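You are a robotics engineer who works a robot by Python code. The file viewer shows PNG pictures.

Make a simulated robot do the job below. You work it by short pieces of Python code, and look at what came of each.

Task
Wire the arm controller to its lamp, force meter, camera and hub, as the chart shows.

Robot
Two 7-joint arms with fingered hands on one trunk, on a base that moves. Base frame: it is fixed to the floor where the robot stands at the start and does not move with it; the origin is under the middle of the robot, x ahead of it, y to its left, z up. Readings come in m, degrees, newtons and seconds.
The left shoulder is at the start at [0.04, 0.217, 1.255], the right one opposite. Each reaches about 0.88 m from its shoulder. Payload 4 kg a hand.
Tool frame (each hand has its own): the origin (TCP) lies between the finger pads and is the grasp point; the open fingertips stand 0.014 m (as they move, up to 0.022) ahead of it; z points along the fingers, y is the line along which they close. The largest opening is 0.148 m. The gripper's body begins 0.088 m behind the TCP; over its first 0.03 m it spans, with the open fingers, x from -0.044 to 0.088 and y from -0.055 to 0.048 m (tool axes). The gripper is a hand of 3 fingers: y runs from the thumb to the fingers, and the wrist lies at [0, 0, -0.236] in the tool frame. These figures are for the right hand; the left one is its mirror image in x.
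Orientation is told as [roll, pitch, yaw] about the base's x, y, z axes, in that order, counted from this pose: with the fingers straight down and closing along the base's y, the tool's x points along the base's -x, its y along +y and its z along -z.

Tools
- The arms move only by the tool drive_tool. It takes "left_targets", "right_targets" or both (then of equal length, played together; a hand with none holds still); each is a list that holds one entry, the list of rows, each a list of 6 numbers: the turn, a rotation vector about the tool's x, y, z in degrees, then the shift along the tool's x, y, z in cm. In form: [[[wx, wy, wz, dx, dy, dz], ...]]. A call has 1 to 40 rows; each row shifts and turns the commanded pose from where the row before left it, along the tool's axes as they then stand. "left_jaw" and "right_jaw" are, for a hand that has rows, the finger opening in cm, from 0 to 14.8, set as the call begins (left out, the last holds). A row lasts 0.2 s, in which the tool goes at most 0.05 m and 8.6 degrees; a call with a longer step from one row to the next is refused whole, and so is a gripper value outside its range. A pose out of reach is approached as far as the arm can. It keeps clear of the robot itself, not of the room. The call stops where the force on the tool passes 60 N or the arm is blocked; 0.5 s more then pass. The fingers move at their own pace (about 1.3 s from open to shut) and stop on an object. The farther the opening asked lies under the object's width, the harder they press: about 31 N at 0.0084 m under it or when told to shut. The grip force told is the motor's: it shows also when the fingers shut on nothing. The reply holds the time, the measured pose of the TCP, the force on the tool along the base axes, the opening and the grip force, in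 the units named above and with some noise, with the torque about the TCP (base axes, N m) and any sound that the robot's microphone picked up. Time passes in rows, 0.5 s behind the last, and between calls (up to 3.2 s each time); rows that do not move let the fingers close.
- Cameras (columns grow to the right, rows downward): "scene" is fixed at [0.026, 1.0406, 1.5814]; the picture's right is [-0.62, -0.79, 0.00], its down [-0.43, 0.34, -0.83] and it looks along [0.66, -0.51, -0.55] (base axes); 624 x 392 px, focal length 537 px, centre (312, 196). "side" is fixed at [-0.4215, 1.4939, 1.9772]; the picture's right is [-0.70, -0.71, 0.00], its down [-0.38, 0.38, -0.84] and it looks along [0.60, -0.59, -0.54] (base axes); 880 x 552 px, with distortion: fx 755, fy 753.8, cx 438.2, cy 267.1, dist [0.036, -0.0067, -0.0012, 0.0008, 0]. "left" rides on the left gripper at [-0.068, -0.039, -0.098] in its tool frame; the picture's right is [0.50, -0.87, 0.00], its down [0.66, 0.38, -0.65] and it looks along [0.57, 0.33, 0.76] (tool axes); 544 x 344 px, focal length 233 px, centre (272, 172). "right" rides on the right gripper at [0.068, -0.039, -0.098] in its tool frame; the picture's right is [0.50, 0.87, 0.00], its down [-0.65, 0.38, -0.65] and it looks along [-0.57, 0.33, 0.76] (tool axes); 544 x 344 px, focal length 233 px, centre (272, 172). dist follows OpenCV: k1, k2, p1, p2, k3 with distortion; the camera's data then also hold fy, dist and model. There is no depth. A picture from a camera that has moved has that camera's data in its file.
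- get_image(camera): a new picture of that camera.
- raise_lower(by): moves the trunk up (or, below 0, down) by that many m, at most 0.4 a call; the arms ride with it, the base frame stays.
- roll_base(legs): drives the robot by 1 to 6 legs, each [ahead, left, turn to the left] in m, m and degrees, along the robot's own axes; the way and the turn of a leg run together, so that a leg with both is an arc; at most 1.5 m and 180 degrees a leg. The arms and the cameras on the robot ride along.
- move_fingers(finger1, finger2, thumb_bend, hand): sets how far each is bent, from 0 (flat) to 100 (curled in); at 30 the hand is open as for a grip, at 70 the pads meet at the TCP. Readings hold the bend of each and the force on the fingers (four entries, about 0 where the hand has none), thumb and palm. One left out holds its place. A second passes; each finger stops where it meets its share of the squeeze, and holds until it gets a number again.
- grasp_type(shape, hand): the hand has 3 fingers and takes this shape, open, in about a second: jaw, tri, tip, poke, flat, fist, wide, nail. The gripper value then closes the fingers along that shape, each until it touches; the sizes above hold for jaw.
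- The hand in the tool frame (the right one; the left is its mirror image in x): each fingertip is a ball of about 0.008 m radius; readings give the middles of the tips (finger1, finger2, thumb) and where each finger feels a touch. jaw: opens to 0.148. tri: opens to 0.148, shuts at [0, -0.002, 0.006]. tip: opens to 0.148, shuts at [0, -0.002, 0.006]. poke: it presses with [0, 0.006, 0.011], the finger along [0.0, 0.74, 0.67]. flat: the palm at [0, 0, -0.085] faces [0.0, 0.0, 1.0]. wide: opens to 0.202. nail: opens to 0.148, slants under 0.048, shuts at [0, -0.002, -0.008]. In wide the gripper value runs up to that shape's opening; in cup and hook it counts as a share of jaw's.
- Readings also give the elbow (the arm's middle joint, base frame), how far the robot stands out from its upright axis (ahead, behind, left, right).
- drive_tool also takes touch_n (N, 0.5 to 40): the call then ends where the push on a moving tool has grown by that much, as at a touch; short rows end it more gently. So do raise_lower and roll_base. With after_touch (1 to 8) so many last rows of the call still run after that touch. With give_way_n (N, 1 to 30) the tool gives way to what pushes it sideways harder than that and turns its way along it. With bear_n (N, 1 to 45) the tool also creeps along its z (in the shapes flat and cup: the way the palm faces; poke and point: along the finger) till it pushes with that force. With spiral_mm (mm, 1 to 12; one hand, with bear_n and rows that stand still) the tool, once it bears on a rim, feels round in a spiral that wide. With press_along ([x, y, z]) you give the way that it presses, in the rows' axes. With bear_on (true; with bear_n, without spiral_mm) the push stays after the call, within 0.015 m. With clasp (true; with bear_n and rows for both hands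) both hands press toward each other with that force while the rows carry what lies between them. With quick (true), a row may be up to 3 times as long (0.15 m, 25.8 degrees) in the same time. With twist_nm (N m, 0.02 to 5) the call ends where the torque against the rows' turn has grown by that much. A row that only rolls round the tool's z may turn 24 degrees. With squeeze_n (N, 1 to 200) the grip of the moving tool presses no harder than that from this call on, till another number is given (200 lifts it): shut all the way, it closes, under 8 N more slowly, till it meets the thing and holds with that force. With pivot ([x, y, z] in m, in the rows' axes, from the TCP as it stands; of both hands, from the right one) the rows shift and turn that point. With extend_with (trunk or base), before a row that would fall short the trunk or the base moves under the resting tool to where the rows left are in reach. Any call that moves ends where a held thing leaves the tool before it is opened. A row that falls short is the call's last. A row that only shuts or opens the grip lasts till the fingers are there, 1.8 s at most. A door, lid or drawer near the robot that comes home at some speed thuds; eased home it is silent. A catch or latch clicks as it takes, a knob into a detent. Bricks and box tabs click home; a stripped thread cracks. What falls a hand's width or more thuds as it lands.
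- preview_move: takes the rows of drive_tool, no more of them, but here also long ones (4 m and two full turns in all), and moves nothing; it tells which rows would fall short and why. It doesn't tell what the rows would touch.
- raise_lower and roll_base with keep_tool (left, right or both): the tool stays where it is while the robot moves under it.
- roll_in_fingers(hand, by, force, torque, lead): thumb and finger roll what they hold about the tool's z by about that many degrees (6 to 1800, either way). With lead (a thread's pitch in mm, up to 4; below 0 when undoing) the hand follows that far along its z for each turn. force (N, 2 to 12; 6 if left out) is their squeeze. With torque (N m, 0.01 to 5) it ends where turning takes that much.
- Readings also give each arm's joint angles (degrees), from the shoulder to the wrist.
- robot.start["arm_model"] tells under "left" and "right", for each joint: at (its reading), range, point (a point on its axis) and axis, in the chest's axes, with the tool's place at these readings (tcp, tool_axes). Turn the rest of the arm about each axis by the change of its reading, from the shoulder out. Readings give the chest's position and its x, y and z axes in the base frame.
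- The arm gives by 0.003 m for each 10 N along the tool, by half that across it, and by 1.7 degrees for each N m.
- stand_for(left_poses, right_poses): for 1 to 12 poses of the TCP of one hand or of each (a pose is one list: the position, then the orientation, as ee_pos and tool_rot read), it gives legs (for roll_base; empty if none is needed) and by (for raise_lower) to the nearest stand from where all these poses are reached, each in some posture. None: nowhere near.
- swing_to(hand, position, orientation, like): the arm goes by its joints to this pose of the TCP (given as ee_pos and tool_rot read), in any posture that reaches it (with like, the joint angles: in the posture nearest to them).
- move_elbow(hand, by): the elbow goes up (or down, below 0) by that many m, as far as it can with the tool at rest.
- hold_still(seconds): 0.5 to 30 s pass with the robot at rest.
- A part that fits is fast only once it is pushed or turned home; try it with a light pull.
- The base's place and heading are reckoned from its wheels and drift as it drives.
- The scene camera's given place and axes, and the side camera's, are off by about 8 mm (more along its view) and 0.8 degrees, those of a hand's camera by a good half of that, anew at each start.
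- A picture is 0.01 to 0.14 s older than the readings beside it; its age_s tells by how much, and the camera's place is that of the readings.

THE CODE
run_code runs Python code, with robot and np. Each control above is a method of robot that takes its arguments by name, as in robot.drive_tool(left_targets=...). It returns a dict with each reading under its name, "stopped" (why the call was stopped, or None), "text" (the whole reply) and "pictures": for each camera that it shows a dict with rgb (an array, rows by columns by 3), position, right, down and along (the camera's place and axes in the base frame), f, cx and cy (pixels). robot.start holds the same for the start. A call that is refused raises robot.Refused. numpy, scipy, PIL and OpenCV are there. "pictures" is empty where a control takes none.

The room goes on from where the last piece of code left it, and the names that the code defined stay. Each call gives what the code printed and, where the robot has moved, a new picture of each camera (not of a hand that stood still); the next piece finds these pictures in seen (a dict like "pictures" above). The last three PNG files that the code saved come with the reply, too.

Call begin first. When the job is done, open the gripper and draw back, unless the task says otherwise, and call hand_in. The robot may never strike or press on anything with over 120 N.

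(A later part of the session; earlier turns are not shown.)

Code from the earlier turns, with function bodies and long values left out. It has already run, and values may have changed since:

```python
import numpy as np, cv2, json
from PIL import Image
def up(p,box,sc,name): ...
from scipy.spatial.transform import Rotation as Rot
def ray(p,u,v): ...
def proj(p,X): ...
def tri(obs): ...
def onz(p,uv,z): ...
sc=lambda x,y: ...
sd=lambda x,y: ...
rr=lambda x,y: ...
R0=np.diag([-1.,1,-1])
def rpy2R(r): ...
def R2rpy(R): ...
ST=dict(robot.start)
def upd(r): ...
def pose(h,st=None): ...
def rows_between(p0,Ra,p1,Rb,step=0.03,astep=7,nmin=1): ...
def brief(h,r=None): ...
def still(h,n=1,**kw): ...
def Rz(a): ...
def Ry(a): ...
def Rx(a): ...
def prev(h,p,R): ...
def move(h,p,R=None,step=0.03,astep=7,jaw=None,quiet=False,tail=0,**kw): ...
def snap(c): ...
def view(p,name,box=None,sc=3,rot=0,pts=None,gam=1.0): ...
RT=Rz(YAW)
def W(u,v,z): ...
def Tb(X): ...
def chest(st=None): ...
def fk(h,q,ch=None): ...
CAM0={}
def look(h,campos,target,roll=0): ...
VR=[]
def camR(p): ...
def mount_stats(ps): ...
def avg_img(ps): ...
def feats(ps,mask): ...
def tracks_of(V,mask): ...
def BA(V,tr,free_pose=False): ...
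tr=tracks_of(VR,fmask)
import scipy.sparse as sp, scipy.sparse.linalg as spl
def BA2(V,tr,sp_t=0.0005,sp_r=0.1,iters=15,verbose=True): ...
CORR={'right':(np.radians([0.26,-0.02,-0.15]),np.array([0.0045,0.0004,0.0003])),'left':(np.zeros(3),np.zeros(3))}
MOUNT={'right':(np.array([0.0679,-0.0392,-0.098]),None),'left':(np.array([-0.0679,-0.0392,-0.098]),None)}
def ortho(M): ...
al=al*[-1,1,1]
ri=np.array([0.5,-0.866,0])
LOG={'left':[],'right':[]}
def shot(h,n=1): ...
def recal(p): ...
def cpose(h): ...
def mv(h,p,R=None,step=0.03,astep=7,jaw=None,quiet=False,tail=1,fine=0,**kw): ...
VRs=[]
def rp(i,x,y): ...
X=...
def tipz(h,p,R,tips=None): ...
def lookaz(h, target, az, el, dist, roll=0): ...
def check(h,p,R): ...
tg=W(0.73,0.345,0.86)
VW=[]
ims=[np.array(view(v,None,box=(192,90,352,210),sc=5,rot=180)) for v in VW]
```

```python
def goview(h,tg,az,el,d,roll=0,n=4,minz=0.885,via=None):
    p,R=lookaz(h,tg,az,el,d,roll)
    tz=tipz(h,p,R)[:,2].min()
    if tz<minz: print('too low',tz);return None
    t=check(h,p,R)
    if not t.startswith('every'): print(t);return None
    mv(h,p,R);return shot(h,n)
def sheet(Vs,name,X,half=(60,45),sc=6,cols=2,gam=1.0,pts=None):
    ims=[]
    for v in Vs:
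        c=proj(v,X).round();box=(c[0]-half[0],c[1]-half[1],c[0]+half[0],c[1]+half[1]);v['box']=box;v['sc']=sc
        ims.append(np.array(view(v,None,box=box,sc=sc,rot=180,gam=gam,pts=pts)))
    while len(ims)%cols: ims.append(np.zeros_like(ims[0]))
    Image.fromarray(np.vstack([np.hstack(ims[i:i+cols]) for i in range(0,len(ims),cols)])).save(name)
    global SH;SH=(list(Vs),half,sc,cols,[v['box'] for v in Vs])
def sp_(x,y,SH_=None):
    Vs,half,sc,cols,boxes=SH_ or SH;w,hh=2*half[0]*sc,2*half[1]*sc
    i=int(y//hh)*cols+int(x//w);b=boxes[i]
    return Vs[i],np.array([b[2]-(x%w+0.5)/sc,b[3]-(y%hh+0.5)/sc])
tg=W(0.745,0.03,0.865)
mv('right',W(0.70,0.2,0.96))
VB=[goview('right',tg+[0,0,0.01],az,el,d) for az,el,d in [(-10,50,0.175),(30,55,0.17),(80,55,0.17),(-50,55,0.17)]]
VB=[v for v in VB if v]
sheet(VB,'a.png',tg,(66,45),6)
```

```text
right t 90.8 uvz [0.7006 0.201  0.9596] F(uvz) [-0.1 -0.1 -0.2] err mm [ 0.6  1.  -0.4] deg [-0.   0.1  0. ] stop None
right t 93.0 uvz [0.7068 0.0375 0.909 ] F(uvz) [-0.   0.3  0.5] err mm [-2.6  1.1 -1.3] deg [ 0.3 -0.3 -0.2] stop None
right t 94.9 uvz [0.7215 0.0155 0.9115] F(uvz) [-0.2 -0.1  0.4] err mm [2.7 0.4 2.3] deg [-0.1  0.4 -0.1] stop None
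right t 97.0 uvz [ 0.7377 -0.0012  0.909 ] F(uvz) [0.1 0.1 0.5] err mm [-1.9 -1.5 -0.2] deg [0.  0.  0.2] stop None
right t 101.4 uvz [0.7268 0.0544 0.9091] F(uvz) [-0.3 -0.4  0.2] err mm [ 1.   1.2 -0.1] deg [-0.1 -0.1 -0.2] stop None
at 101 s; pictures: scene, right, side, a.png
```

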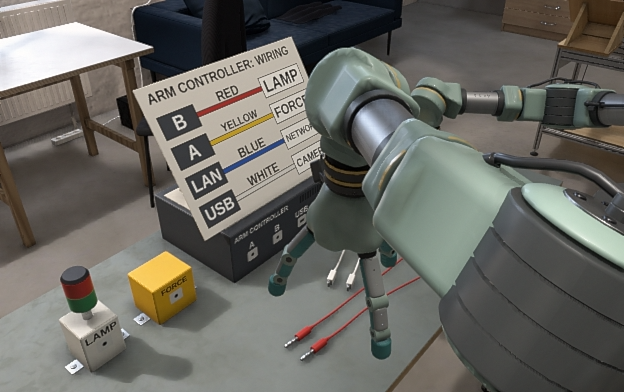

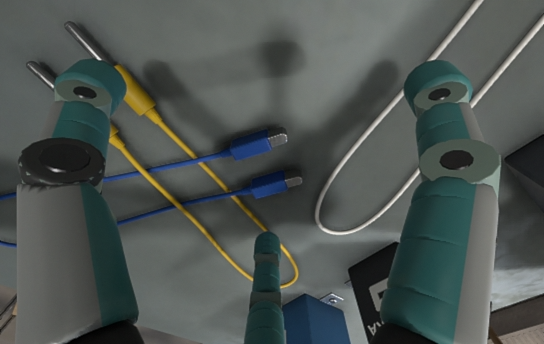

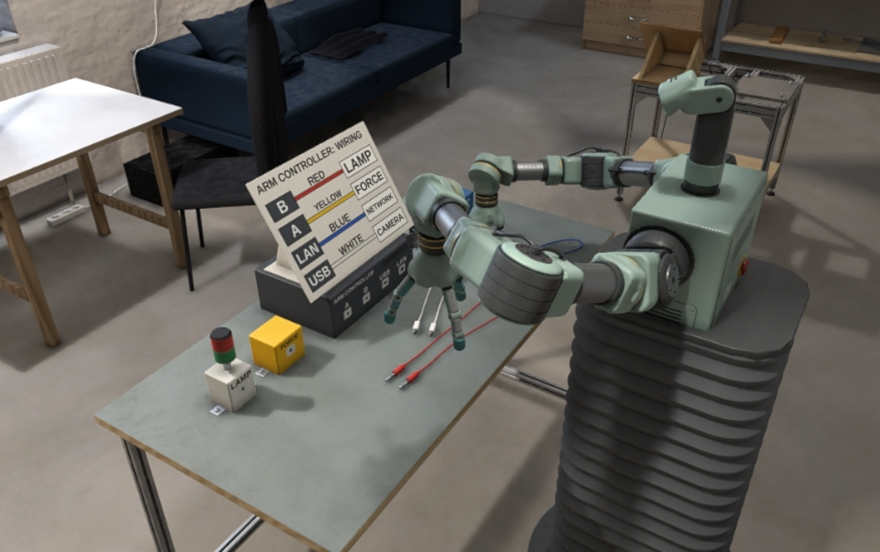

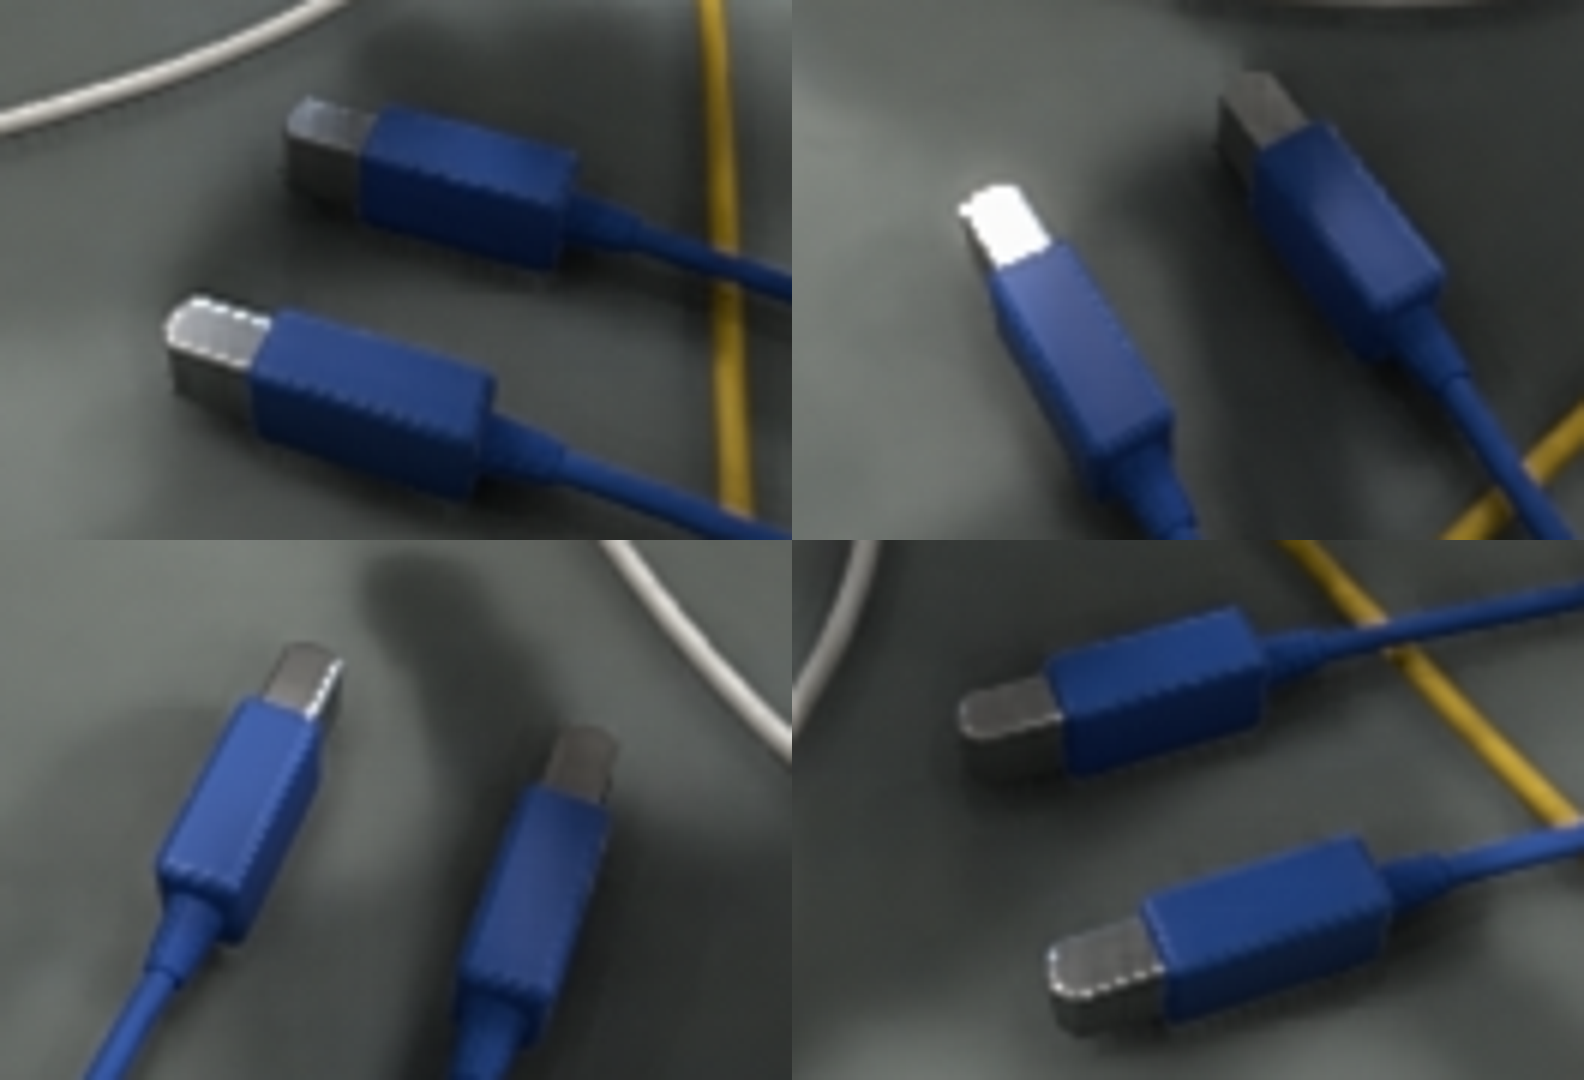

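```python
def rect(v,c,ex,ey,half=(0.02,0.02),ppm=10,gray=False):
    nx,ny=int(round(2*half[0]*1000*ppm)),int(round(2*half[1]*1000*ppm))
    xs=(np.arange(nx)+0.5-nx/2)/ppm/1000;ys=(np.arange(ny)+0.5-ny/2)/ppm/1000
    G=np.array(c)+xs[None,:,None]*np.array(ex)+ys[:,None,None]*np.array(ey)
    uv=proj(v,G.reshape(-1,3)).reshape(ny,nx,2).astype(np.float32)-0.5
    return cv2.remap(v['rgb'],uv[...,0],uv[...,1],cv2.INTER_CUBIC)
EU,EV,EZ=RT[:,0],RT[:,1],RT[:,2]
mv('right',W(0.72,0.15,0.97))
VS=[]
for vv,az,el,d in [(0.245,0,30,0.20),(0.245,25,25,0.20),(0.39,0,28,0.2)]:
    tg=W(0.892,vv,0.896)
    p,R=lookaz('right',tg+[0,0,0.04],az,el-10,d); print(Tb(tipz('right',p,R)))
```

```text
right t 102.9 uvz [0.7213 0.1478 0.9697] F(uvz) [ 0.3 -0.6  0.5] err mm [ 1.3 -2.2 -0.3] deg [ 0.  -0.1  0.1] stop None
[[0.7868 0.316  0.9316]
 [0.8938 0.245  0.9918]
 [0.7856 0.1742 0.9327]]
[[0.7674 0.2652 0.9225]
 [0.8892 0.2437 0.9918]
 [0.8262 0.1361 0.9235]]
[[0.787  0.461  0.9279]
 [0.8918 0.39   0.9919]
 [0.7858 0.3192 0.929 ]]
at 103 s; pictures: scene, right, side
```

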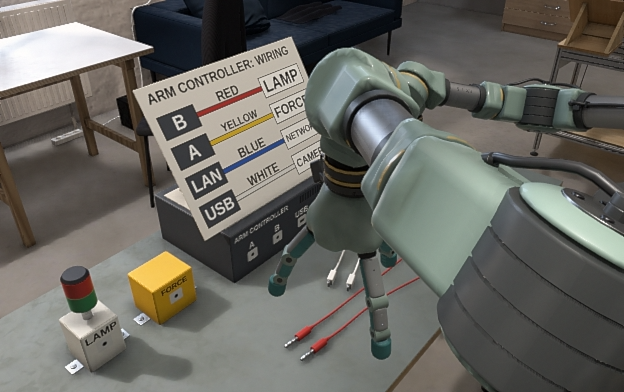

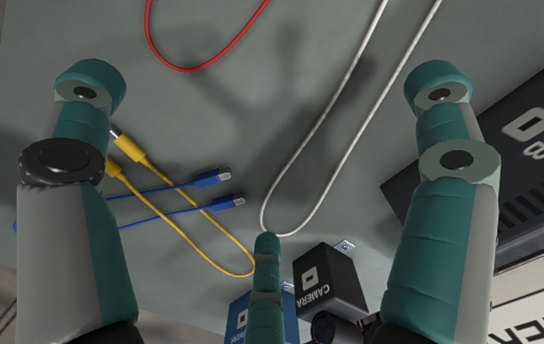

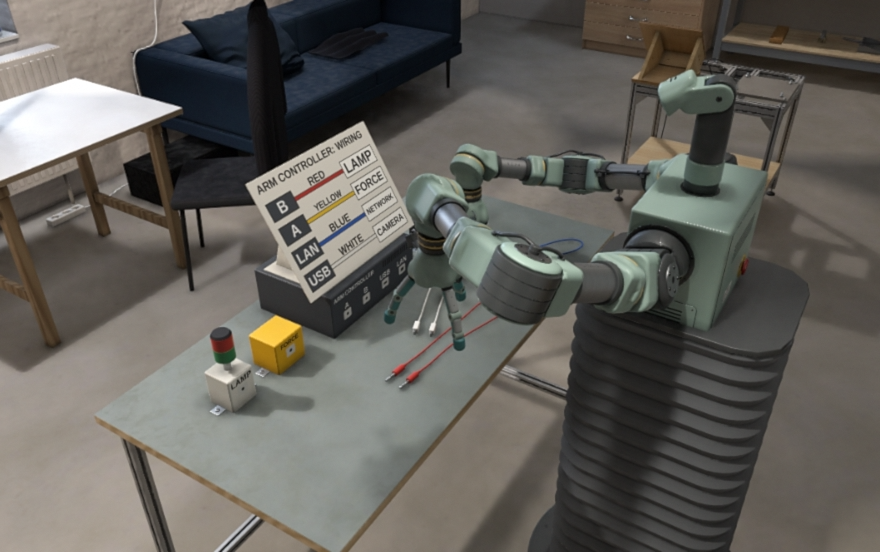

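```python
Xt=Tb(X)
def fitplane(Q):
    keep=np.ones(len(Q),bool)
    for it in range(8):
        c=Q[keep].mean(0);n=np.linalg.svd(Q[keep]-c)[2][2];d=(Q-c)@n;keep=np.abs(d)<max(0.001,2*np.std(d[keep]))
    return c,n,np.std(d[keep]),keep.sum()
print(fitplane(Xt[(Xt[:,2]>0.87)&(Xt[:,2]<0.955)&(abs(Xt[:,0]-0.89)<0.01)&(Xt[:,1]>0.16)&(Xt[:,1]<0.48)]))
cc,cn,_,_=fitplane(Xt[(Xt[:,2]>0.98)&(Xt[:,0]>0.88)&(Xt[:,0]<1.1)&(Xt[:,1]>0.1)&(Xt[:,1]<0.55)]);print(cc,cn)
def onplane(p,uv,c,n):
    o,d=ray(p,*uv);return o+d*((np.array(c)-o)@n)/(d@n)
for o in [rp(1,760,132),rp(1,900,133),rp(3,300,492),rp(0,165,120),rp(0,438,164)]:
    print('chart low',Tb(onplane(*o,RT@cc,RT@cn)))
for o in [rp(1,681,143),rp(1,937,143),rp(1,703,211),rp(1,919,211)]:
    print('face',Tb(onplane(*o,W(0.891,0,0),EU)))
```

```text
Traceback (most recent call last):
  File "code17", line 8, in <module>
    print(fitplane(Xt[(Xt[:,2]>0.87)&(Xt[:,2]<0.955)&(abs(Xt[:,0]-0.89)<0.01)&(Xt[:,1]>0.16)&(Xt[:,1]<0.48)]))
                       ~~^^^^^
IndexError: too many indices for array: array is 1-dimensional, but 2 were indexed
at 103 s; pictures: none, as the robot has not moved
```

```python
g,pv,XB=BA2(VR,tr,verbose=False);Xt=Tb(XB)
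print(fitplane(Xt[(Xt[:,2]>0.87)&(Xt[:,2]<0.955)&(abs(Xt[:,0]-0.89)<0.01)&(Xt[:,1]>0.16)&(Xt[:,1]<0.48)]))
cc,cn,_,_=fitplane(Xt[(Xt[:,2]>0.98)&(Xt[:,0]>0.88)&(Xt[:,0]<1.1)&(Xt[:,1]>0.1)&(Xt[:,1]<0.55)]);print(cc,cn)
def onplane(p,uv,c,n):
    o,d=ray(p,*uv);return o+d*((np.array(c)-o)@n)/(d@n)
for o in [rp(1,760,132),rp(1,900,133),rp(3,300,492),rp(0,165,120),rp(0,438,164)]:
    print('chart low',Tb(onplane(*o,RT@cc,RT@cn)))
for o in [rp(1,681,143),rp(1,937,143),rp(1,703,211),rp(1,919,211)]:
    print('face',Tb(onplane(*o,W(0.891,0,0),EU)))
```

```text
(array([0.8909, 0.315 , 0.9278]), array([-1.    , -0.0093,  0.0026]), np.float64(0.0005752515386133634), np.int64(124))
[0.9488 0.2835 1.037 ] [-0.8661 -0.0077  0.4997]
chart low [0.9127 0.3882 0.9761]
chart low [0.914  0.1999 0.9753]
chart low [0.9114 0.2886 0.9722]
chart low [0.9102 0.5244 0.9738]
chart low [0.9167 0.1096 0.9787]
face [0.891  0.4855 0.9695]
face [0.891  0.1589 0.9715]
face [0.891  0.4865 0.8546]
face [0.891  0.1544 0.8572]
at 103 s; pictures: none, as the robot has not moved
```

```python
YAW=13.5;RT=Rz(YAW);EU,EV,EZ=RT[:,0],RT[:,1],RT[:,2]
ZT=0.855
BOX={'ctrl':[(0.8935,1.12),(0.146,0.48),(0.8,0.972)],'cam':[(0.915,0.99),(-0.045,0.03),(0.8,0.99)],'net':[(0.915,1.02),(-0.23,-0.11),(0.8,0.94)],
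     'force':[(0.91,1.0),(0.57,0.67),(0.8,0.945)],'lamp':[(0.91,1.0),(0.72,0.80),(0.8,1.05)]}
def sdf(Pw,skip=()):
    Q=Tb(Pw);out={}
    B=dict(BOX);B['table']=[(0.505,1.2),(-0.36,1.12),(0.82,ZT)]
    for k,b in B.items():
        if k in skip: continue
        b=np.array(b);d=np.abs(Q-b.mean(1))-(b[:,1]-b[:,0])/2
        out[k]=np.linalg.norm(np.maximum(d,0),axis=-1)+np.minimum(d.max(-1),0)
    L=Q-[0.914,0.31,0.974];L=np.stack([L[:,0]*0.866-L[:,2]*0.5,L[:,1],L[:,0]*0.5+L[:,2]*0.866],-1)
    d=np.abs(L-[0.003,0,0.15])-[0.003,0.212,0.15];out['chart']=np.linalg.norm(np.maximum(d,0),axis=-1)+np.minimum(d.max(-1),0)
    return out
BB=[0,10,20,30,45,60,70,80,90,100];RR=[.1126,.1036,.095,.082,.0533,.0265,.008,-.0083,-.0175,-.02];ZZ=[-.0137,-.0074,0,.006,.006,.006,.006,-.0074,-.026,-.0445];AA=[-35,-25,-15,0,20,38,45,75,105,135]
def finger2d(b):
    tip=np.array([np.interp(b,BB,RR),np.interp(b,BB,ZZ)]);a=np.radians(np.interp(b,BB,AA))
    dip=tip-0.025*np.array([-np.sin(a),np.cos(a)]);base=np.array([0.04,-0.095]);d=dip-base;D=np.linalg.norm(d);L1,L2=0.052,0.036
    D=min(D,L1+L2-1e-6);x=(D*D+L1*L1-L2*L2)/(2*D);y=np.sqrt(L1*L1-x*x);e=d/np.linalg.norm(d)
    pip=base+x*e+y*np.array([e[1],-e[0]])
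    return [base,pip,dip,tip]
def fdir(h):
    m=1 if h=='right' else -1
    return np.array([[0.866*m,0.5,0],[-0.866*m,0.5,0],[0,-1,0]])
def hand_spheres(h,bend):
    S=[];m=1 if h=='right' else -1
    for e,b,nm in zip(fdir(h),bend,('f1','f2','th')):
        J=[e*j[0]+np.array([0,0,j[1]]) for j in finger2d(b)]
        for a,c,r in zip(J[:-1],J[1:],(0.010,0.0095,0.008)):
            for t in np.linspace(0,1,4): S.append((a+(c-a)*t,r,nm))
        S.append((e*0.038+[0,0,-0.108],0.018,'palm'))
    S+= [(np.array([0,0,-0.125]),0.042,'palm'),(np.array([0,0,-0.17]),0.033,'wrist'),(np.array([0,0,-0.236]),0.06,'wrist')]
    c=np.array([0.076*m,-0.044,-0.108]);t=np.array([0.5*m,0.866,0])
    S+=[(c+t*k,0.017,'cam') for k in(-0.012,0.012)]+[(np.array([0.08*m,-0.046,-0.13]),0.008,'cam')]
    return S
def clear(h,p,R,bend=None,skip=(),top=3):
    S=hand_spheres(h,bend if bend is not None else ST[h+'_bend'])
    Pw=np.array([s[0] for s in S])@R.T+p;r=np.array([s[1] for s in S]);o={}
    for k,d in sdf(Pw,skip).items():
        for x,s in zip(d-r,S): o[(k,s[2])]=min(o.get((k,s[2]),9),x)
    return [(k[0]+'/'+k[1],round(float(v)*1000,1)) for k,v in sorted(o.items(),key=lambda x:x[1])[:top]]
def pathclear(h,p,R,bend=None,skip=(),start=None):
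    p0,Ra=start or cpose(h);rv=Rot.from_matrix(Ra.T@R).as_rotvec()
    return min((clear(h,p0+(p-p0)*t,Ra@Rot.from_rotvec(rv*t).as_matrix(),bend,skip,1)[0] for t in np.linspace(0.05,1,20)),key=lambda x:x[1])
def fingers(h,f1=None,f2=None,th=None,quiet=False):
    kw={k:float(v) for k,v in(('finger1',f1),('finger2',f2),('thumb_bend',th)) if v is not None}
    r=upd(robot.move_fingers(hand=h,**kw))
    if not quiet: print(h,'bend',r[h+'_bend'],'ff',r[h+'_finger forces'],'tips',(np.array(r[h+'_fingertips'])*1000).round(1).tolist(),'F',r[h+'_ft_force'],r['stopped'])
    return r
def goview(h,tg,az,el,d,roll=0,n=4,mind=12,off=0):
    # off: degrees by which the target lies above the optical axis in the raw picture (toward the fingertips' side)
    a=RT@np.array([np.cos(np.radians(az))*np.cos(np.radians(el)),np.sin(np.radians(az))*np.cos(np.radians(el)),-np.sin(np.radians(el))])
    cp=np.array(tg)-a*d;p,R=look(h,cp,tg,roll)
    Rc=R@CAM0[h][1]@Rx(-off);R=ortho(Rc@CAM0[h][1].T);p=cp-R@CAM0[h][0]
    c=pathclear(h,p,R)
    if c[1]<mind: print('too near',c);return None
    t=check(h,p,R)
    if not t.startswith('every'): print(t[:260]);return None
    mv(h,p,R,quiet=True);print('view',az,el,c);return shot(h,n)
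fingers('right',30,100,30)
VS=[goview('right',W(0.8935,vv,0.896),az,el,d,off=12) for vv,az,el,d in [(0.238,0,28,0.165),(0.238,25,25,0.165),(0.238,-20,28,0.165),(0.30,0,45,0.17)]]
VS=[v for v in VS if v]
Image.fromarray(np.vstack([rect(v,W(0.8935,0.238,0.897),-EV,-EZ,(0.065,0.02),10) for v in VS])).save('a.png')
```

```text
right bend [30.0, 71.0, 32.0] ff [0.0, 0.0, 0.0, 0.0, 0.0, 0.0] tips [[70.9, 40.9, 5.9], [-6.6, 4.1, 2.3], [0.4, -82.2, 4.8]] F [0.1, 0.5, 0.0] None
too near ('ctrl/f2', 3.5)
too near ('ctrl/f2', 5.3)
too near ('ctrl/f2', 2.6)
too near ('ctrl/f2', -11.7)
Traceback (most recent call last):
  File "code19", line 64, in <module>
    Image.fromarray(np.vstack([rect(v,W(0.8935,0.238,0.897),-EV,-EZ,(0.065,0.02),10) for v in VS])).save('a.png')
                    ~~~~~~~~~^^^^^^^^^^^^^^^^^^^^^^^^^^^^^^^^^^^^^^^^^^^^^^^^^^^^^^^^^^^^^^^^^^^^^
ValueError: need at least one array to concatenate
at 104 s; pictures: scene, right, side
```

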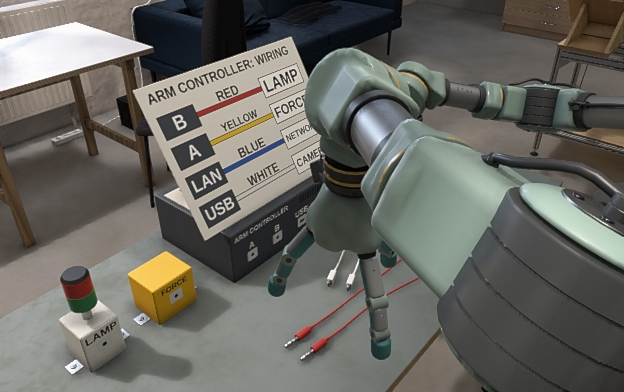

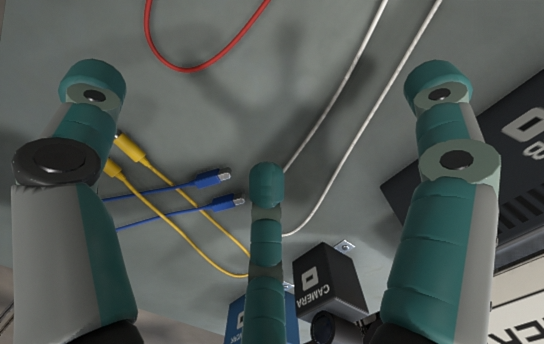

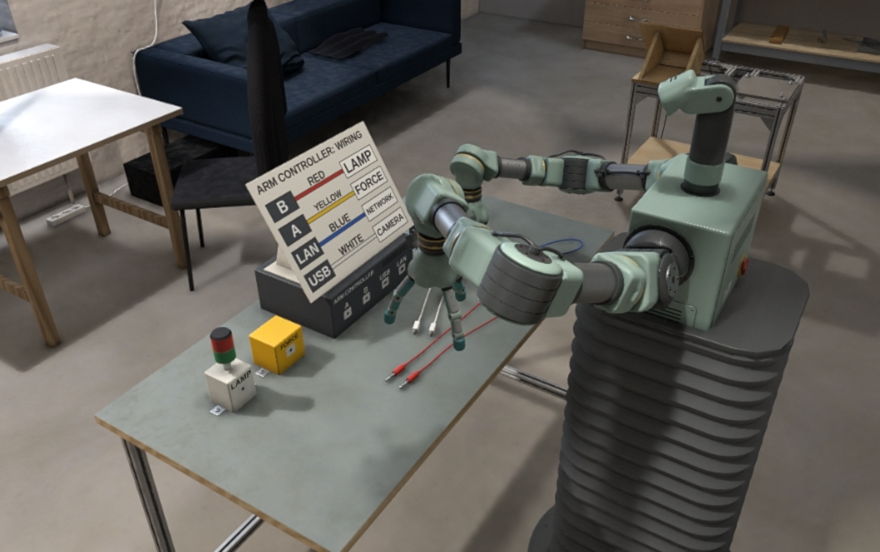

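```python
upd(robot.hold_still(seconds=1.0)); print(ST['right_bend'],ST['right_fingertips'])
VS=[goview('right',W(0.8935,vv,0.896),az,el,d,off=12) for vv,az,el,d in [(0.238,0,28,0.17),(0.238,25,25,0.17),(0.238,-20,28,0.17),(0.27,0,40,0.19)]]
VS=[v for v in VS if v]
if VS: Image.fromarray(np.vstack([rect(v,W(0.8935,0.238,0.897),-EV,-EZ,(0.065,0.02),10) for v in VS])).save('a.png')
```

```text
[30.0, 93.0, 31.0] [[0.0709, 0.0409, 0.0059], [0.0191, -0.0113, -0.0316], [0.0001, -0.0854, 0.0051]]
view 0 28 ('ctrl/f2', 23.2)
view 25 25 ('ctrl/th', 19.4)
view -20 28 ('ctrl/th', 22.0)
view 0 40 ('ctrl/f2', 22.8)
at 113 s; pictures: scene, right, side, a.png
```

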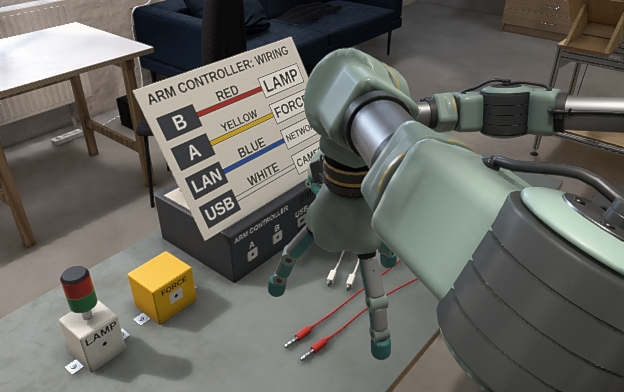

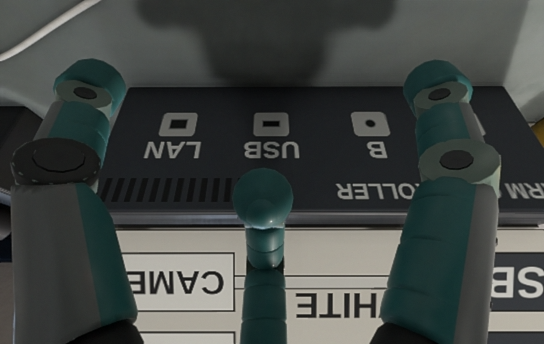

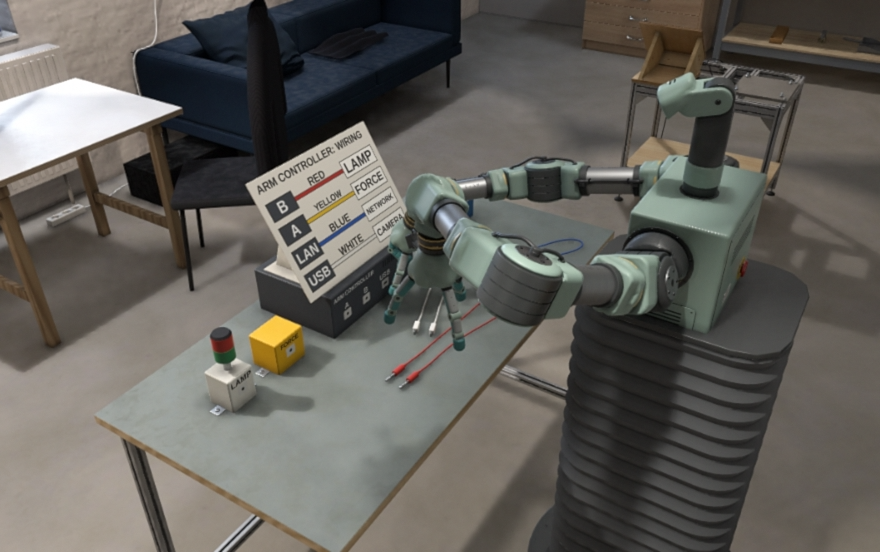

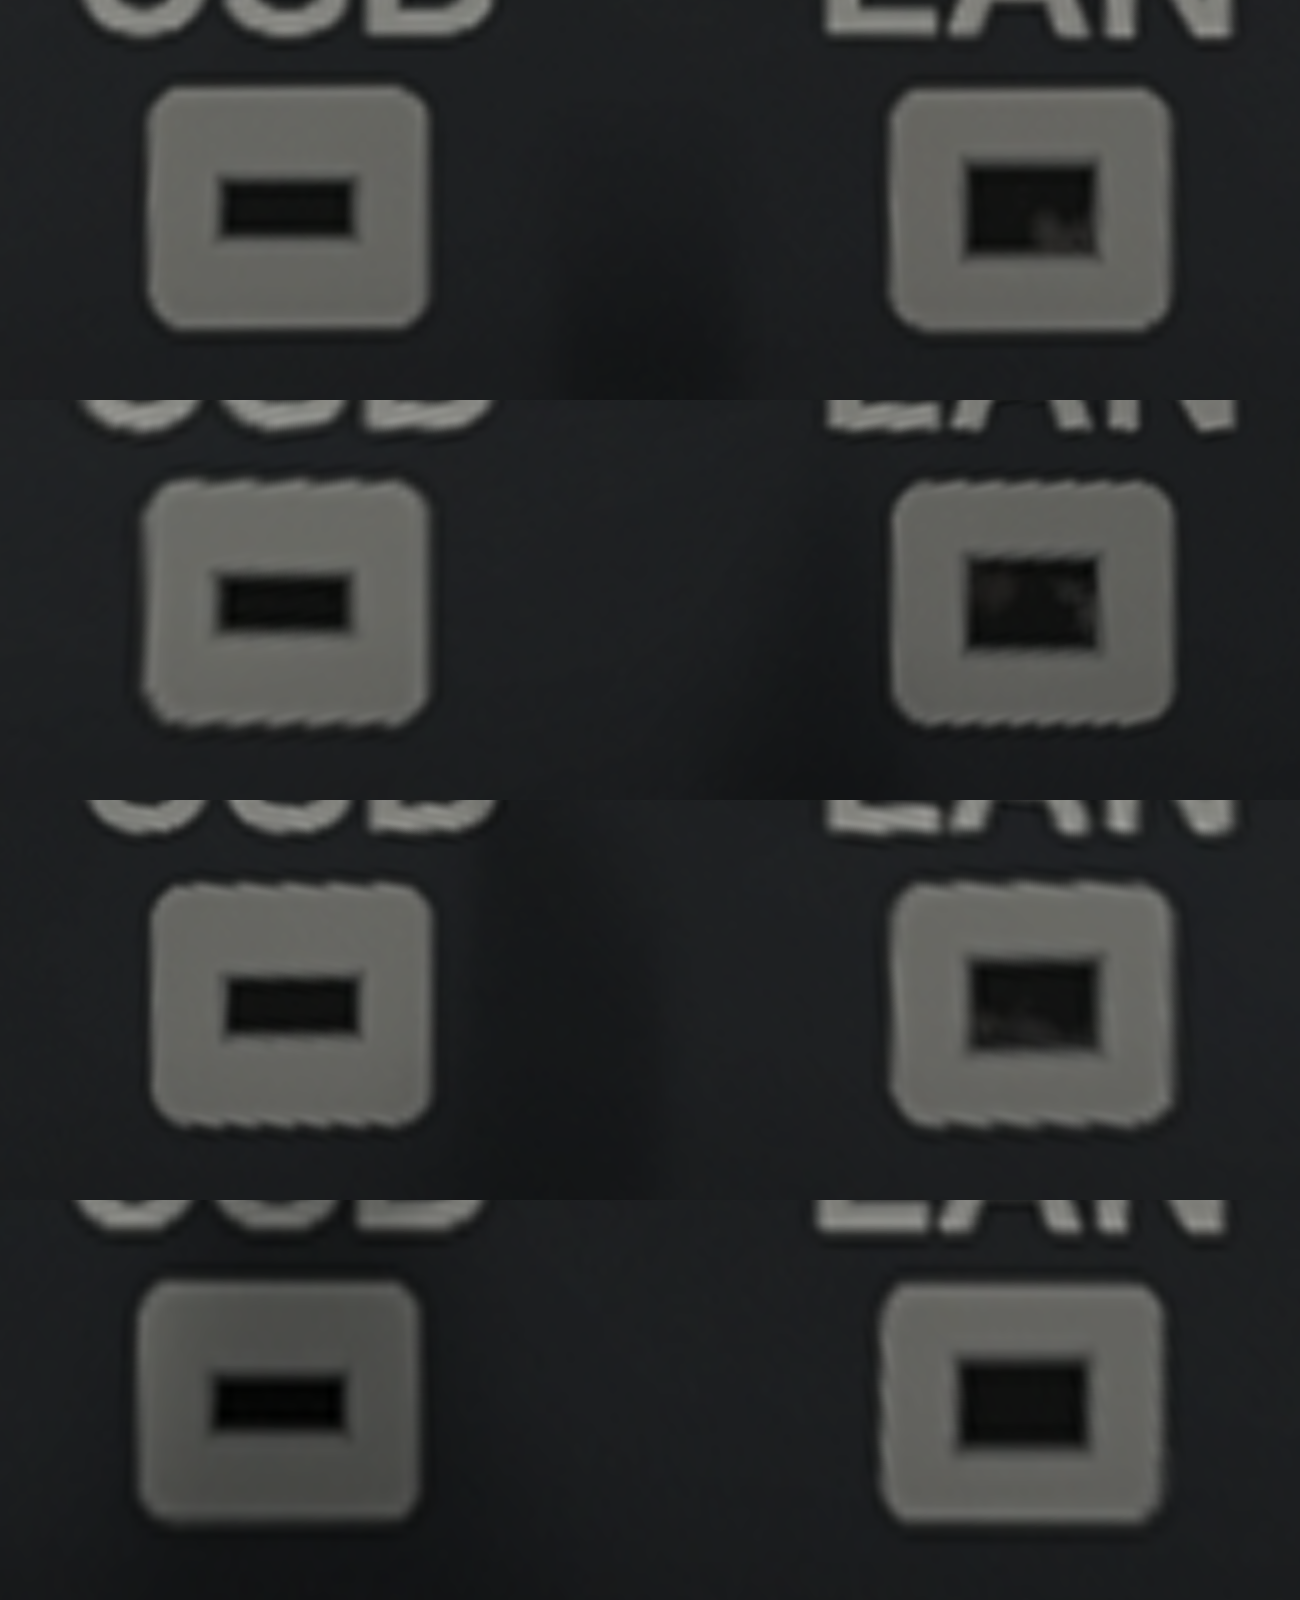

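```python
def Rq(az,tilt,roll=0):
    # pinch by finger1+finger2, plug points along table-frame heading az; wrist leans back by tilt
    return RT@Rz(az)@Rx(roll)@Ry(-tilt)@Rz(90)@R0
p=W(0.66,0.33,1.0);R=Rq(30,40);print(pathclear('right',p,R),check('right',p,R))
mv('right',p,R)
def fset(h,f1=None,f2=None,th=None,wait=0.5):
    fingers(h,f1,f2,th,quiet=True)
    r=upd(robot.hold_still(seconds=wait)) if wait else ST
    print(h,'bend',r[h+'_bend'],'ff',r[h+'_finger forces'],'gf',r[h+'_grasp_force'],'tips',(np.array(r[h+'_fingertips'])*1000).round(1).tolist(),'F',Tb(r.get(h+'_mean force',r[h+'_ft_force'])).round(1))
    return r
fset('right',30,30,30,2);fset('right',None,None,100,2.5)
ims=[]
for b in [50,60,65,68,70,75]:
    fset('right',b,b); ims.append(np.array(view(shot('right'),None,sc=1)))
Image.fromarray(np.vstack([np.hstack(ims[:3]),np.hstack(ims[3:])])).save('a.png')
print(ST['right_joint angles'])
```

```text
('ctrl/f2', 44.6) every row is in reach
right t 118.3 uvz [0.6597 0.3273 0.9982] F(uvz) [ 0.4  0.  -0.3] err mm [-0.3 -2.7 -1.8] deg [-0.4  0.3  0.3] stop None
right bend [30.0, 30.0, 31.0] ff [0.0, 0.0, 0.1, 0.0, 0.0, 0.1] gf 0.1 tips [[70.9, 40.9, 5.9], [-71.3, 41.3, 6.2], [-0.3, -82.0, 6.0]] F [ 0.1 -0.2  0. ]
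right bend [30.0, 30.0, 100.0] ff [0.0, 0.1, 0.1, 0.0, 0.1, 0.1] gf 0.1 tips [[70.9, 40.9, 5.9], [-71.3, 41.3, 6.2], [-0.2, 27.7, -42.1]] F [-0.   0.  -0.2]
right bend [50.0, 50.0, 100.0] ff [0.1, 0.1, 0.0, 0.0, 0.0, 0.0] gf 0.2 tips [[39.1, 22.5, 6.3], [-39.2, 22.0, 5.7], [0.4, 29.4, -37.0]] F [-0.1  0.3  0.1]
right bend [60.0, 60.0, 100.0] ff [0.1, 0.0, 0.1, 0.0, 0.1, 0.0] gf 0.0 tips [[23.8, 13.3, 5.2], [-23.1, 13.0, 6.2], [0.4, 29.4, -37.0]] F [-0.   0.  -0.4]
right bend [65.0, 65.0, 100.0] ff [0.1, 0.1, 0.0, 0.1, 0.0, 0.0] gf 0.0 tips [[14.6, 9.2, 6.3], [-15.4, 8.6, 5.6], [0.4, 29.4, -37.0]] F [ 0.1 -0.  -0.1]
right bend [68.0, 68.0, 100.0] ff [0.0, 0.0, 0.0, 0.1, 0.0, 0.0] gf 0.1 tips [[10.2, 6.1, 6.2], [-9.9, 5.8, 5.7], [-0.4, 28.6, -37.3]] F [ 0.2 -0.   0.3]
right bend [69.0, 70.0, 100.0] ff [0.1, 0.0, 0.0, 0.0, 0.0, 0.1] gf 0.1 tips [[8.2, 4.0, 4.8], [-6.6, 3.3, 6.2], [-0.2, 28.0, -39.1]] F [ 0.4 -0.2 -0.3]
right bend [72.0, 72.0, 100.0] ff [0.1, 0.0, 0.1, 0.0, 0.0, 0.0] gf 0.1 tips [[5.2, -0.3, 3.3], [-5.9, -0.5, 2.9], [0.2, 28.8, -39.4]] F [0.2 0.  0.1]
[105.2, 6.3, -121.9, 115.8, -154.5, 65.1, 84.9]
at 136 s; pictures: scene, right, side, a.png
```

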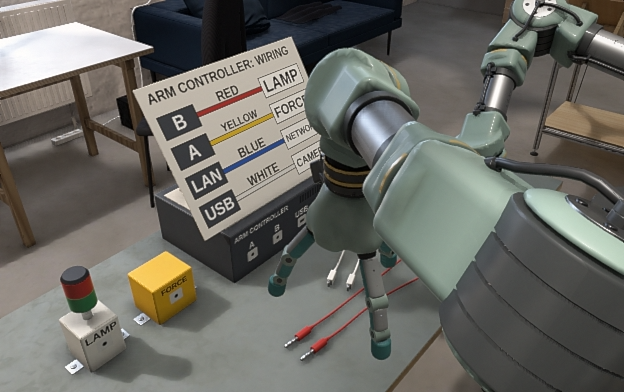

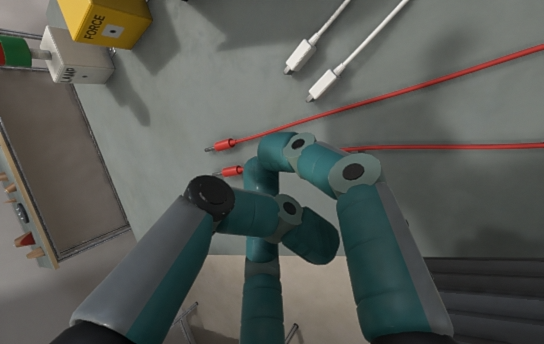

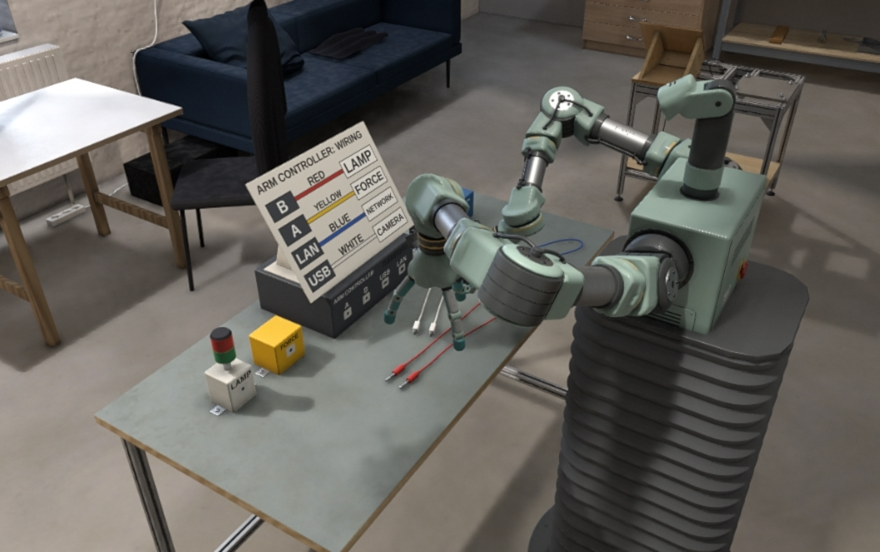

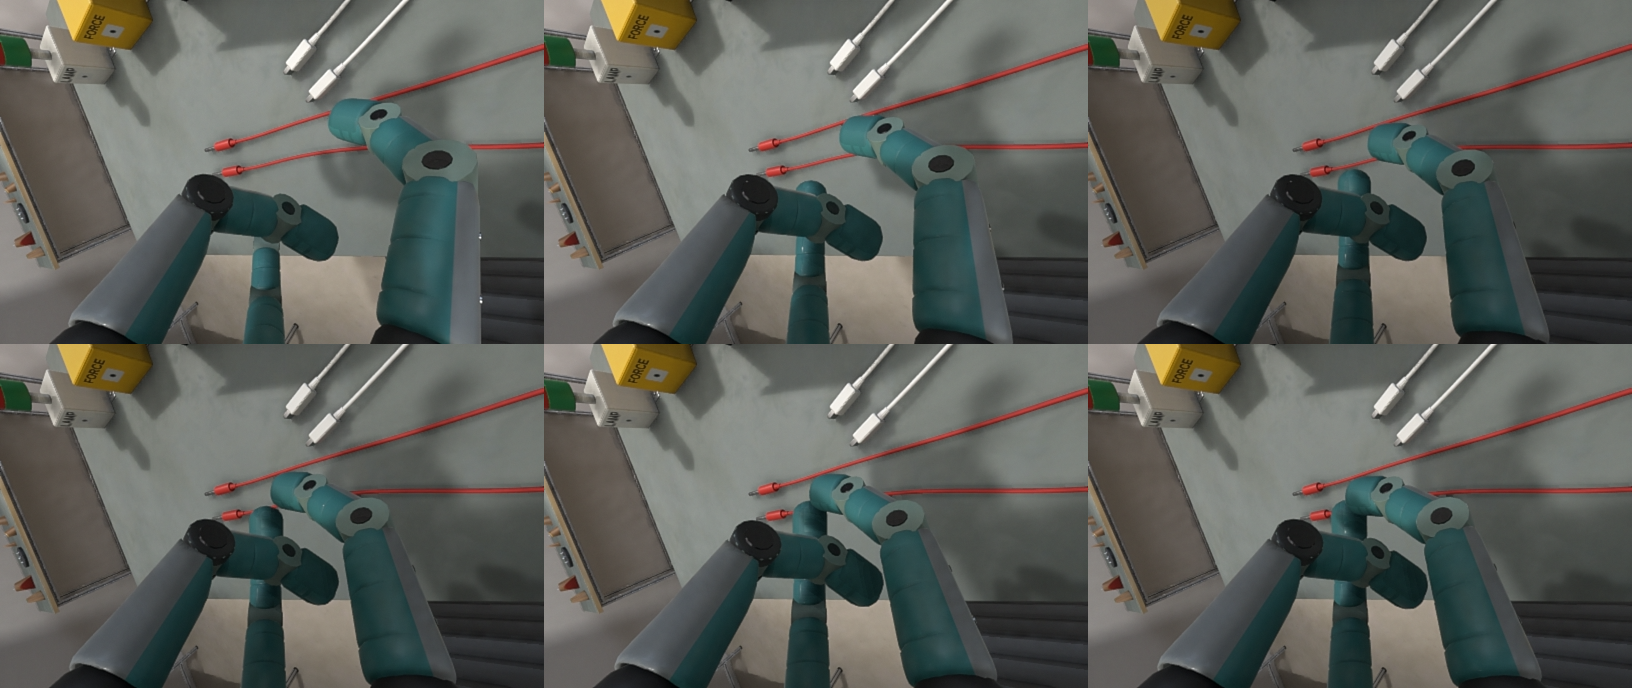

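```python
fset('right',58,58)
def qview(h,X,az,tilt,back,up,side=0,n=3,mind=10):
    # put the pinch point 'back' behind and 'up' above X
    R=Rq(az,tilt);f=RT@Rz(az)
    p=np.array(X)+f@np.array([-back,side,up])-R@PINCH
    c=pathclear(h,p,R)
    if c[1]<mind: print('too near',c);return None
    t=check(h,p,R)
    if not t.startswith('every'): print(t[:300]);return None
    mv(h,p,R,quiet=True);return shot(h,n)
PINCH=np.array([0,0.0085,0.006])
v=shot('right')
for uv in [(224,146),(233,171),(208,149)]: print(Tb(onz(v,uv,0.862)))
tg=W(0.655,0.55,0.862)
VV=[qview('right',tg,az,tl,b,u,sd_) for az,tl,b,u,sd_ in [(80,40,0.06,0.04,0),(80,40,0.04,0.035,0.05),(60,30,0.05,0.04,0.02)]]
VV=[v for v in VV if v];print(ST['right_joint angles'])
if VV: sheet(VV,'a.png',tg,(80,60),5)
```

```text
right bend [57.0, 57.0, 100.0] ff [0.1, 0.1, 0.1, 0.1, 0.1, 0.0] gf 0.1 tips [[27.6, 15.4, 5.9], [-27.7, 16.0, 6.0], [0.0, 29.2, -38.2]] F [-0.2  0.1 -0.3]
[0.6948 0.4961 0.862 ]
[0.6569 0.4959 0.862 ]
[0.7002 0.5309 0.862 ]
[99.6, -23.7, -131.6, 78.0, -108.0, 30.3, 48.8]
at 143 s; pictures: scene, right, side, a.png
```

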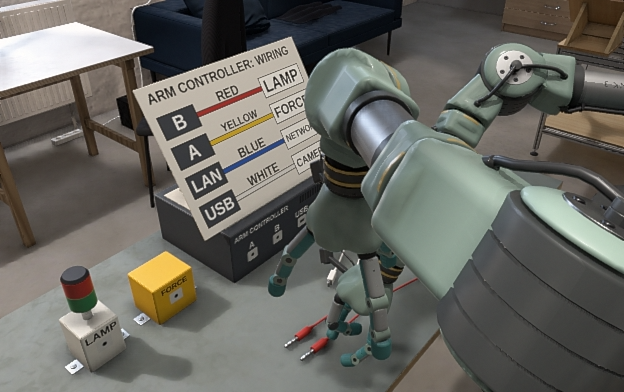

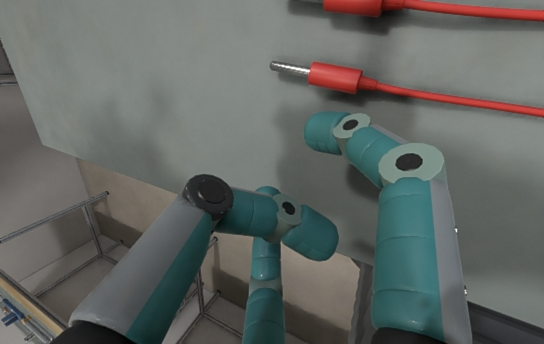

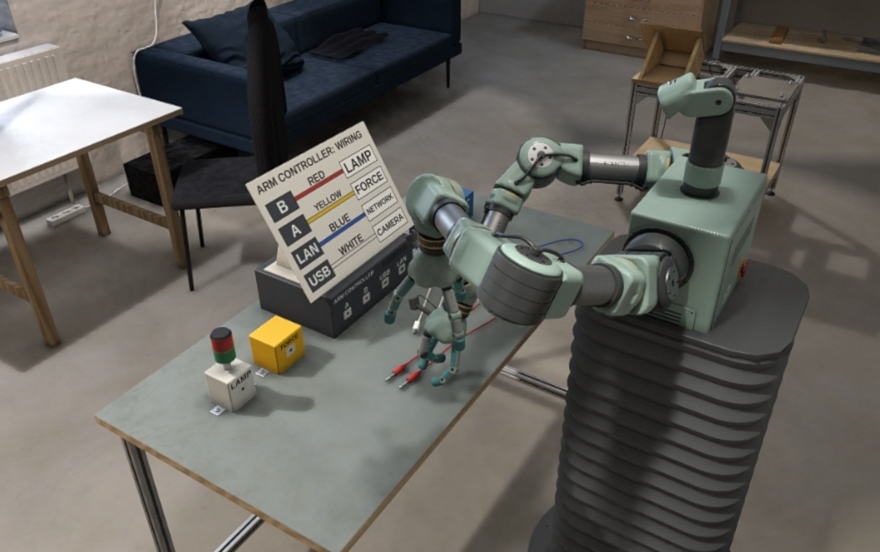

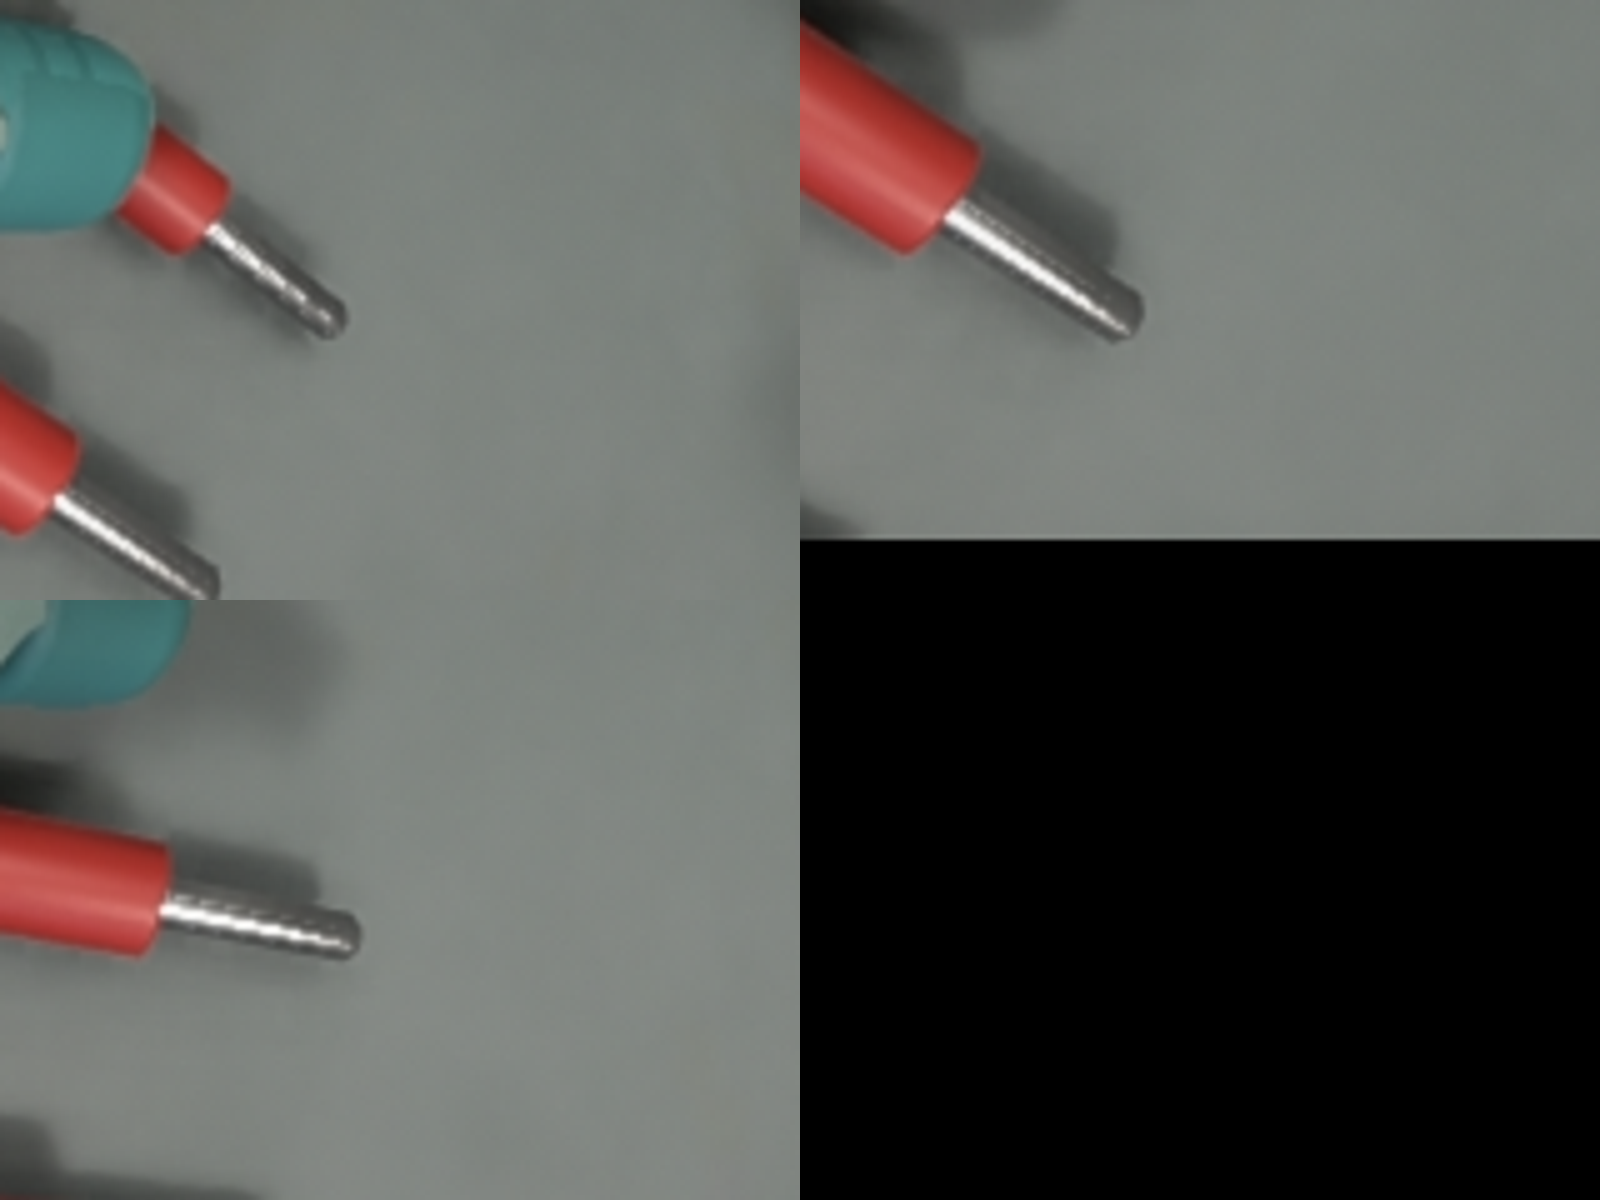

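```python
Xp,e=tri([sp_(328,320),sp_(1120,314),sp_(338,936)]);print(Tb(Xp),e)
def grid(im,half,ppm,stepmm=10):
    im=im.copy();H,Wd=im.shape[:2]
    for k in range(-30,31):
        x=int(Wd/2+k*stepmm*ppm);y=int(H/2+k*stepmm*ppm);col=(255,255,0) if k==0 else (0,255,255)
        if 0<=x<Wd: im[::6,x]=col
        if 0<=y<H: im[y,::6]=col
    return im
def top(v,c,az,half=(0.05,0.02),ppm=10,g=True):
    f=RT@Rz(az);im=rect(v,c,f[:,0],-f[:,1],half,ppm)
    return grid(im,half,ppm) if g else im
c=W(0.657,0.505,Tb(Xp)[2])
Image.fromarray(np.vstack([top(v,c,85,(0.06,0.02),12) for v in VV])).save('a.png')
```

```text
[0.6598 0.5464 0.8506] [ 0.4345  0.5884 -0.4321  0.0058 -0.1167 -0.5453]
at 143 s; pictures: a.png
```

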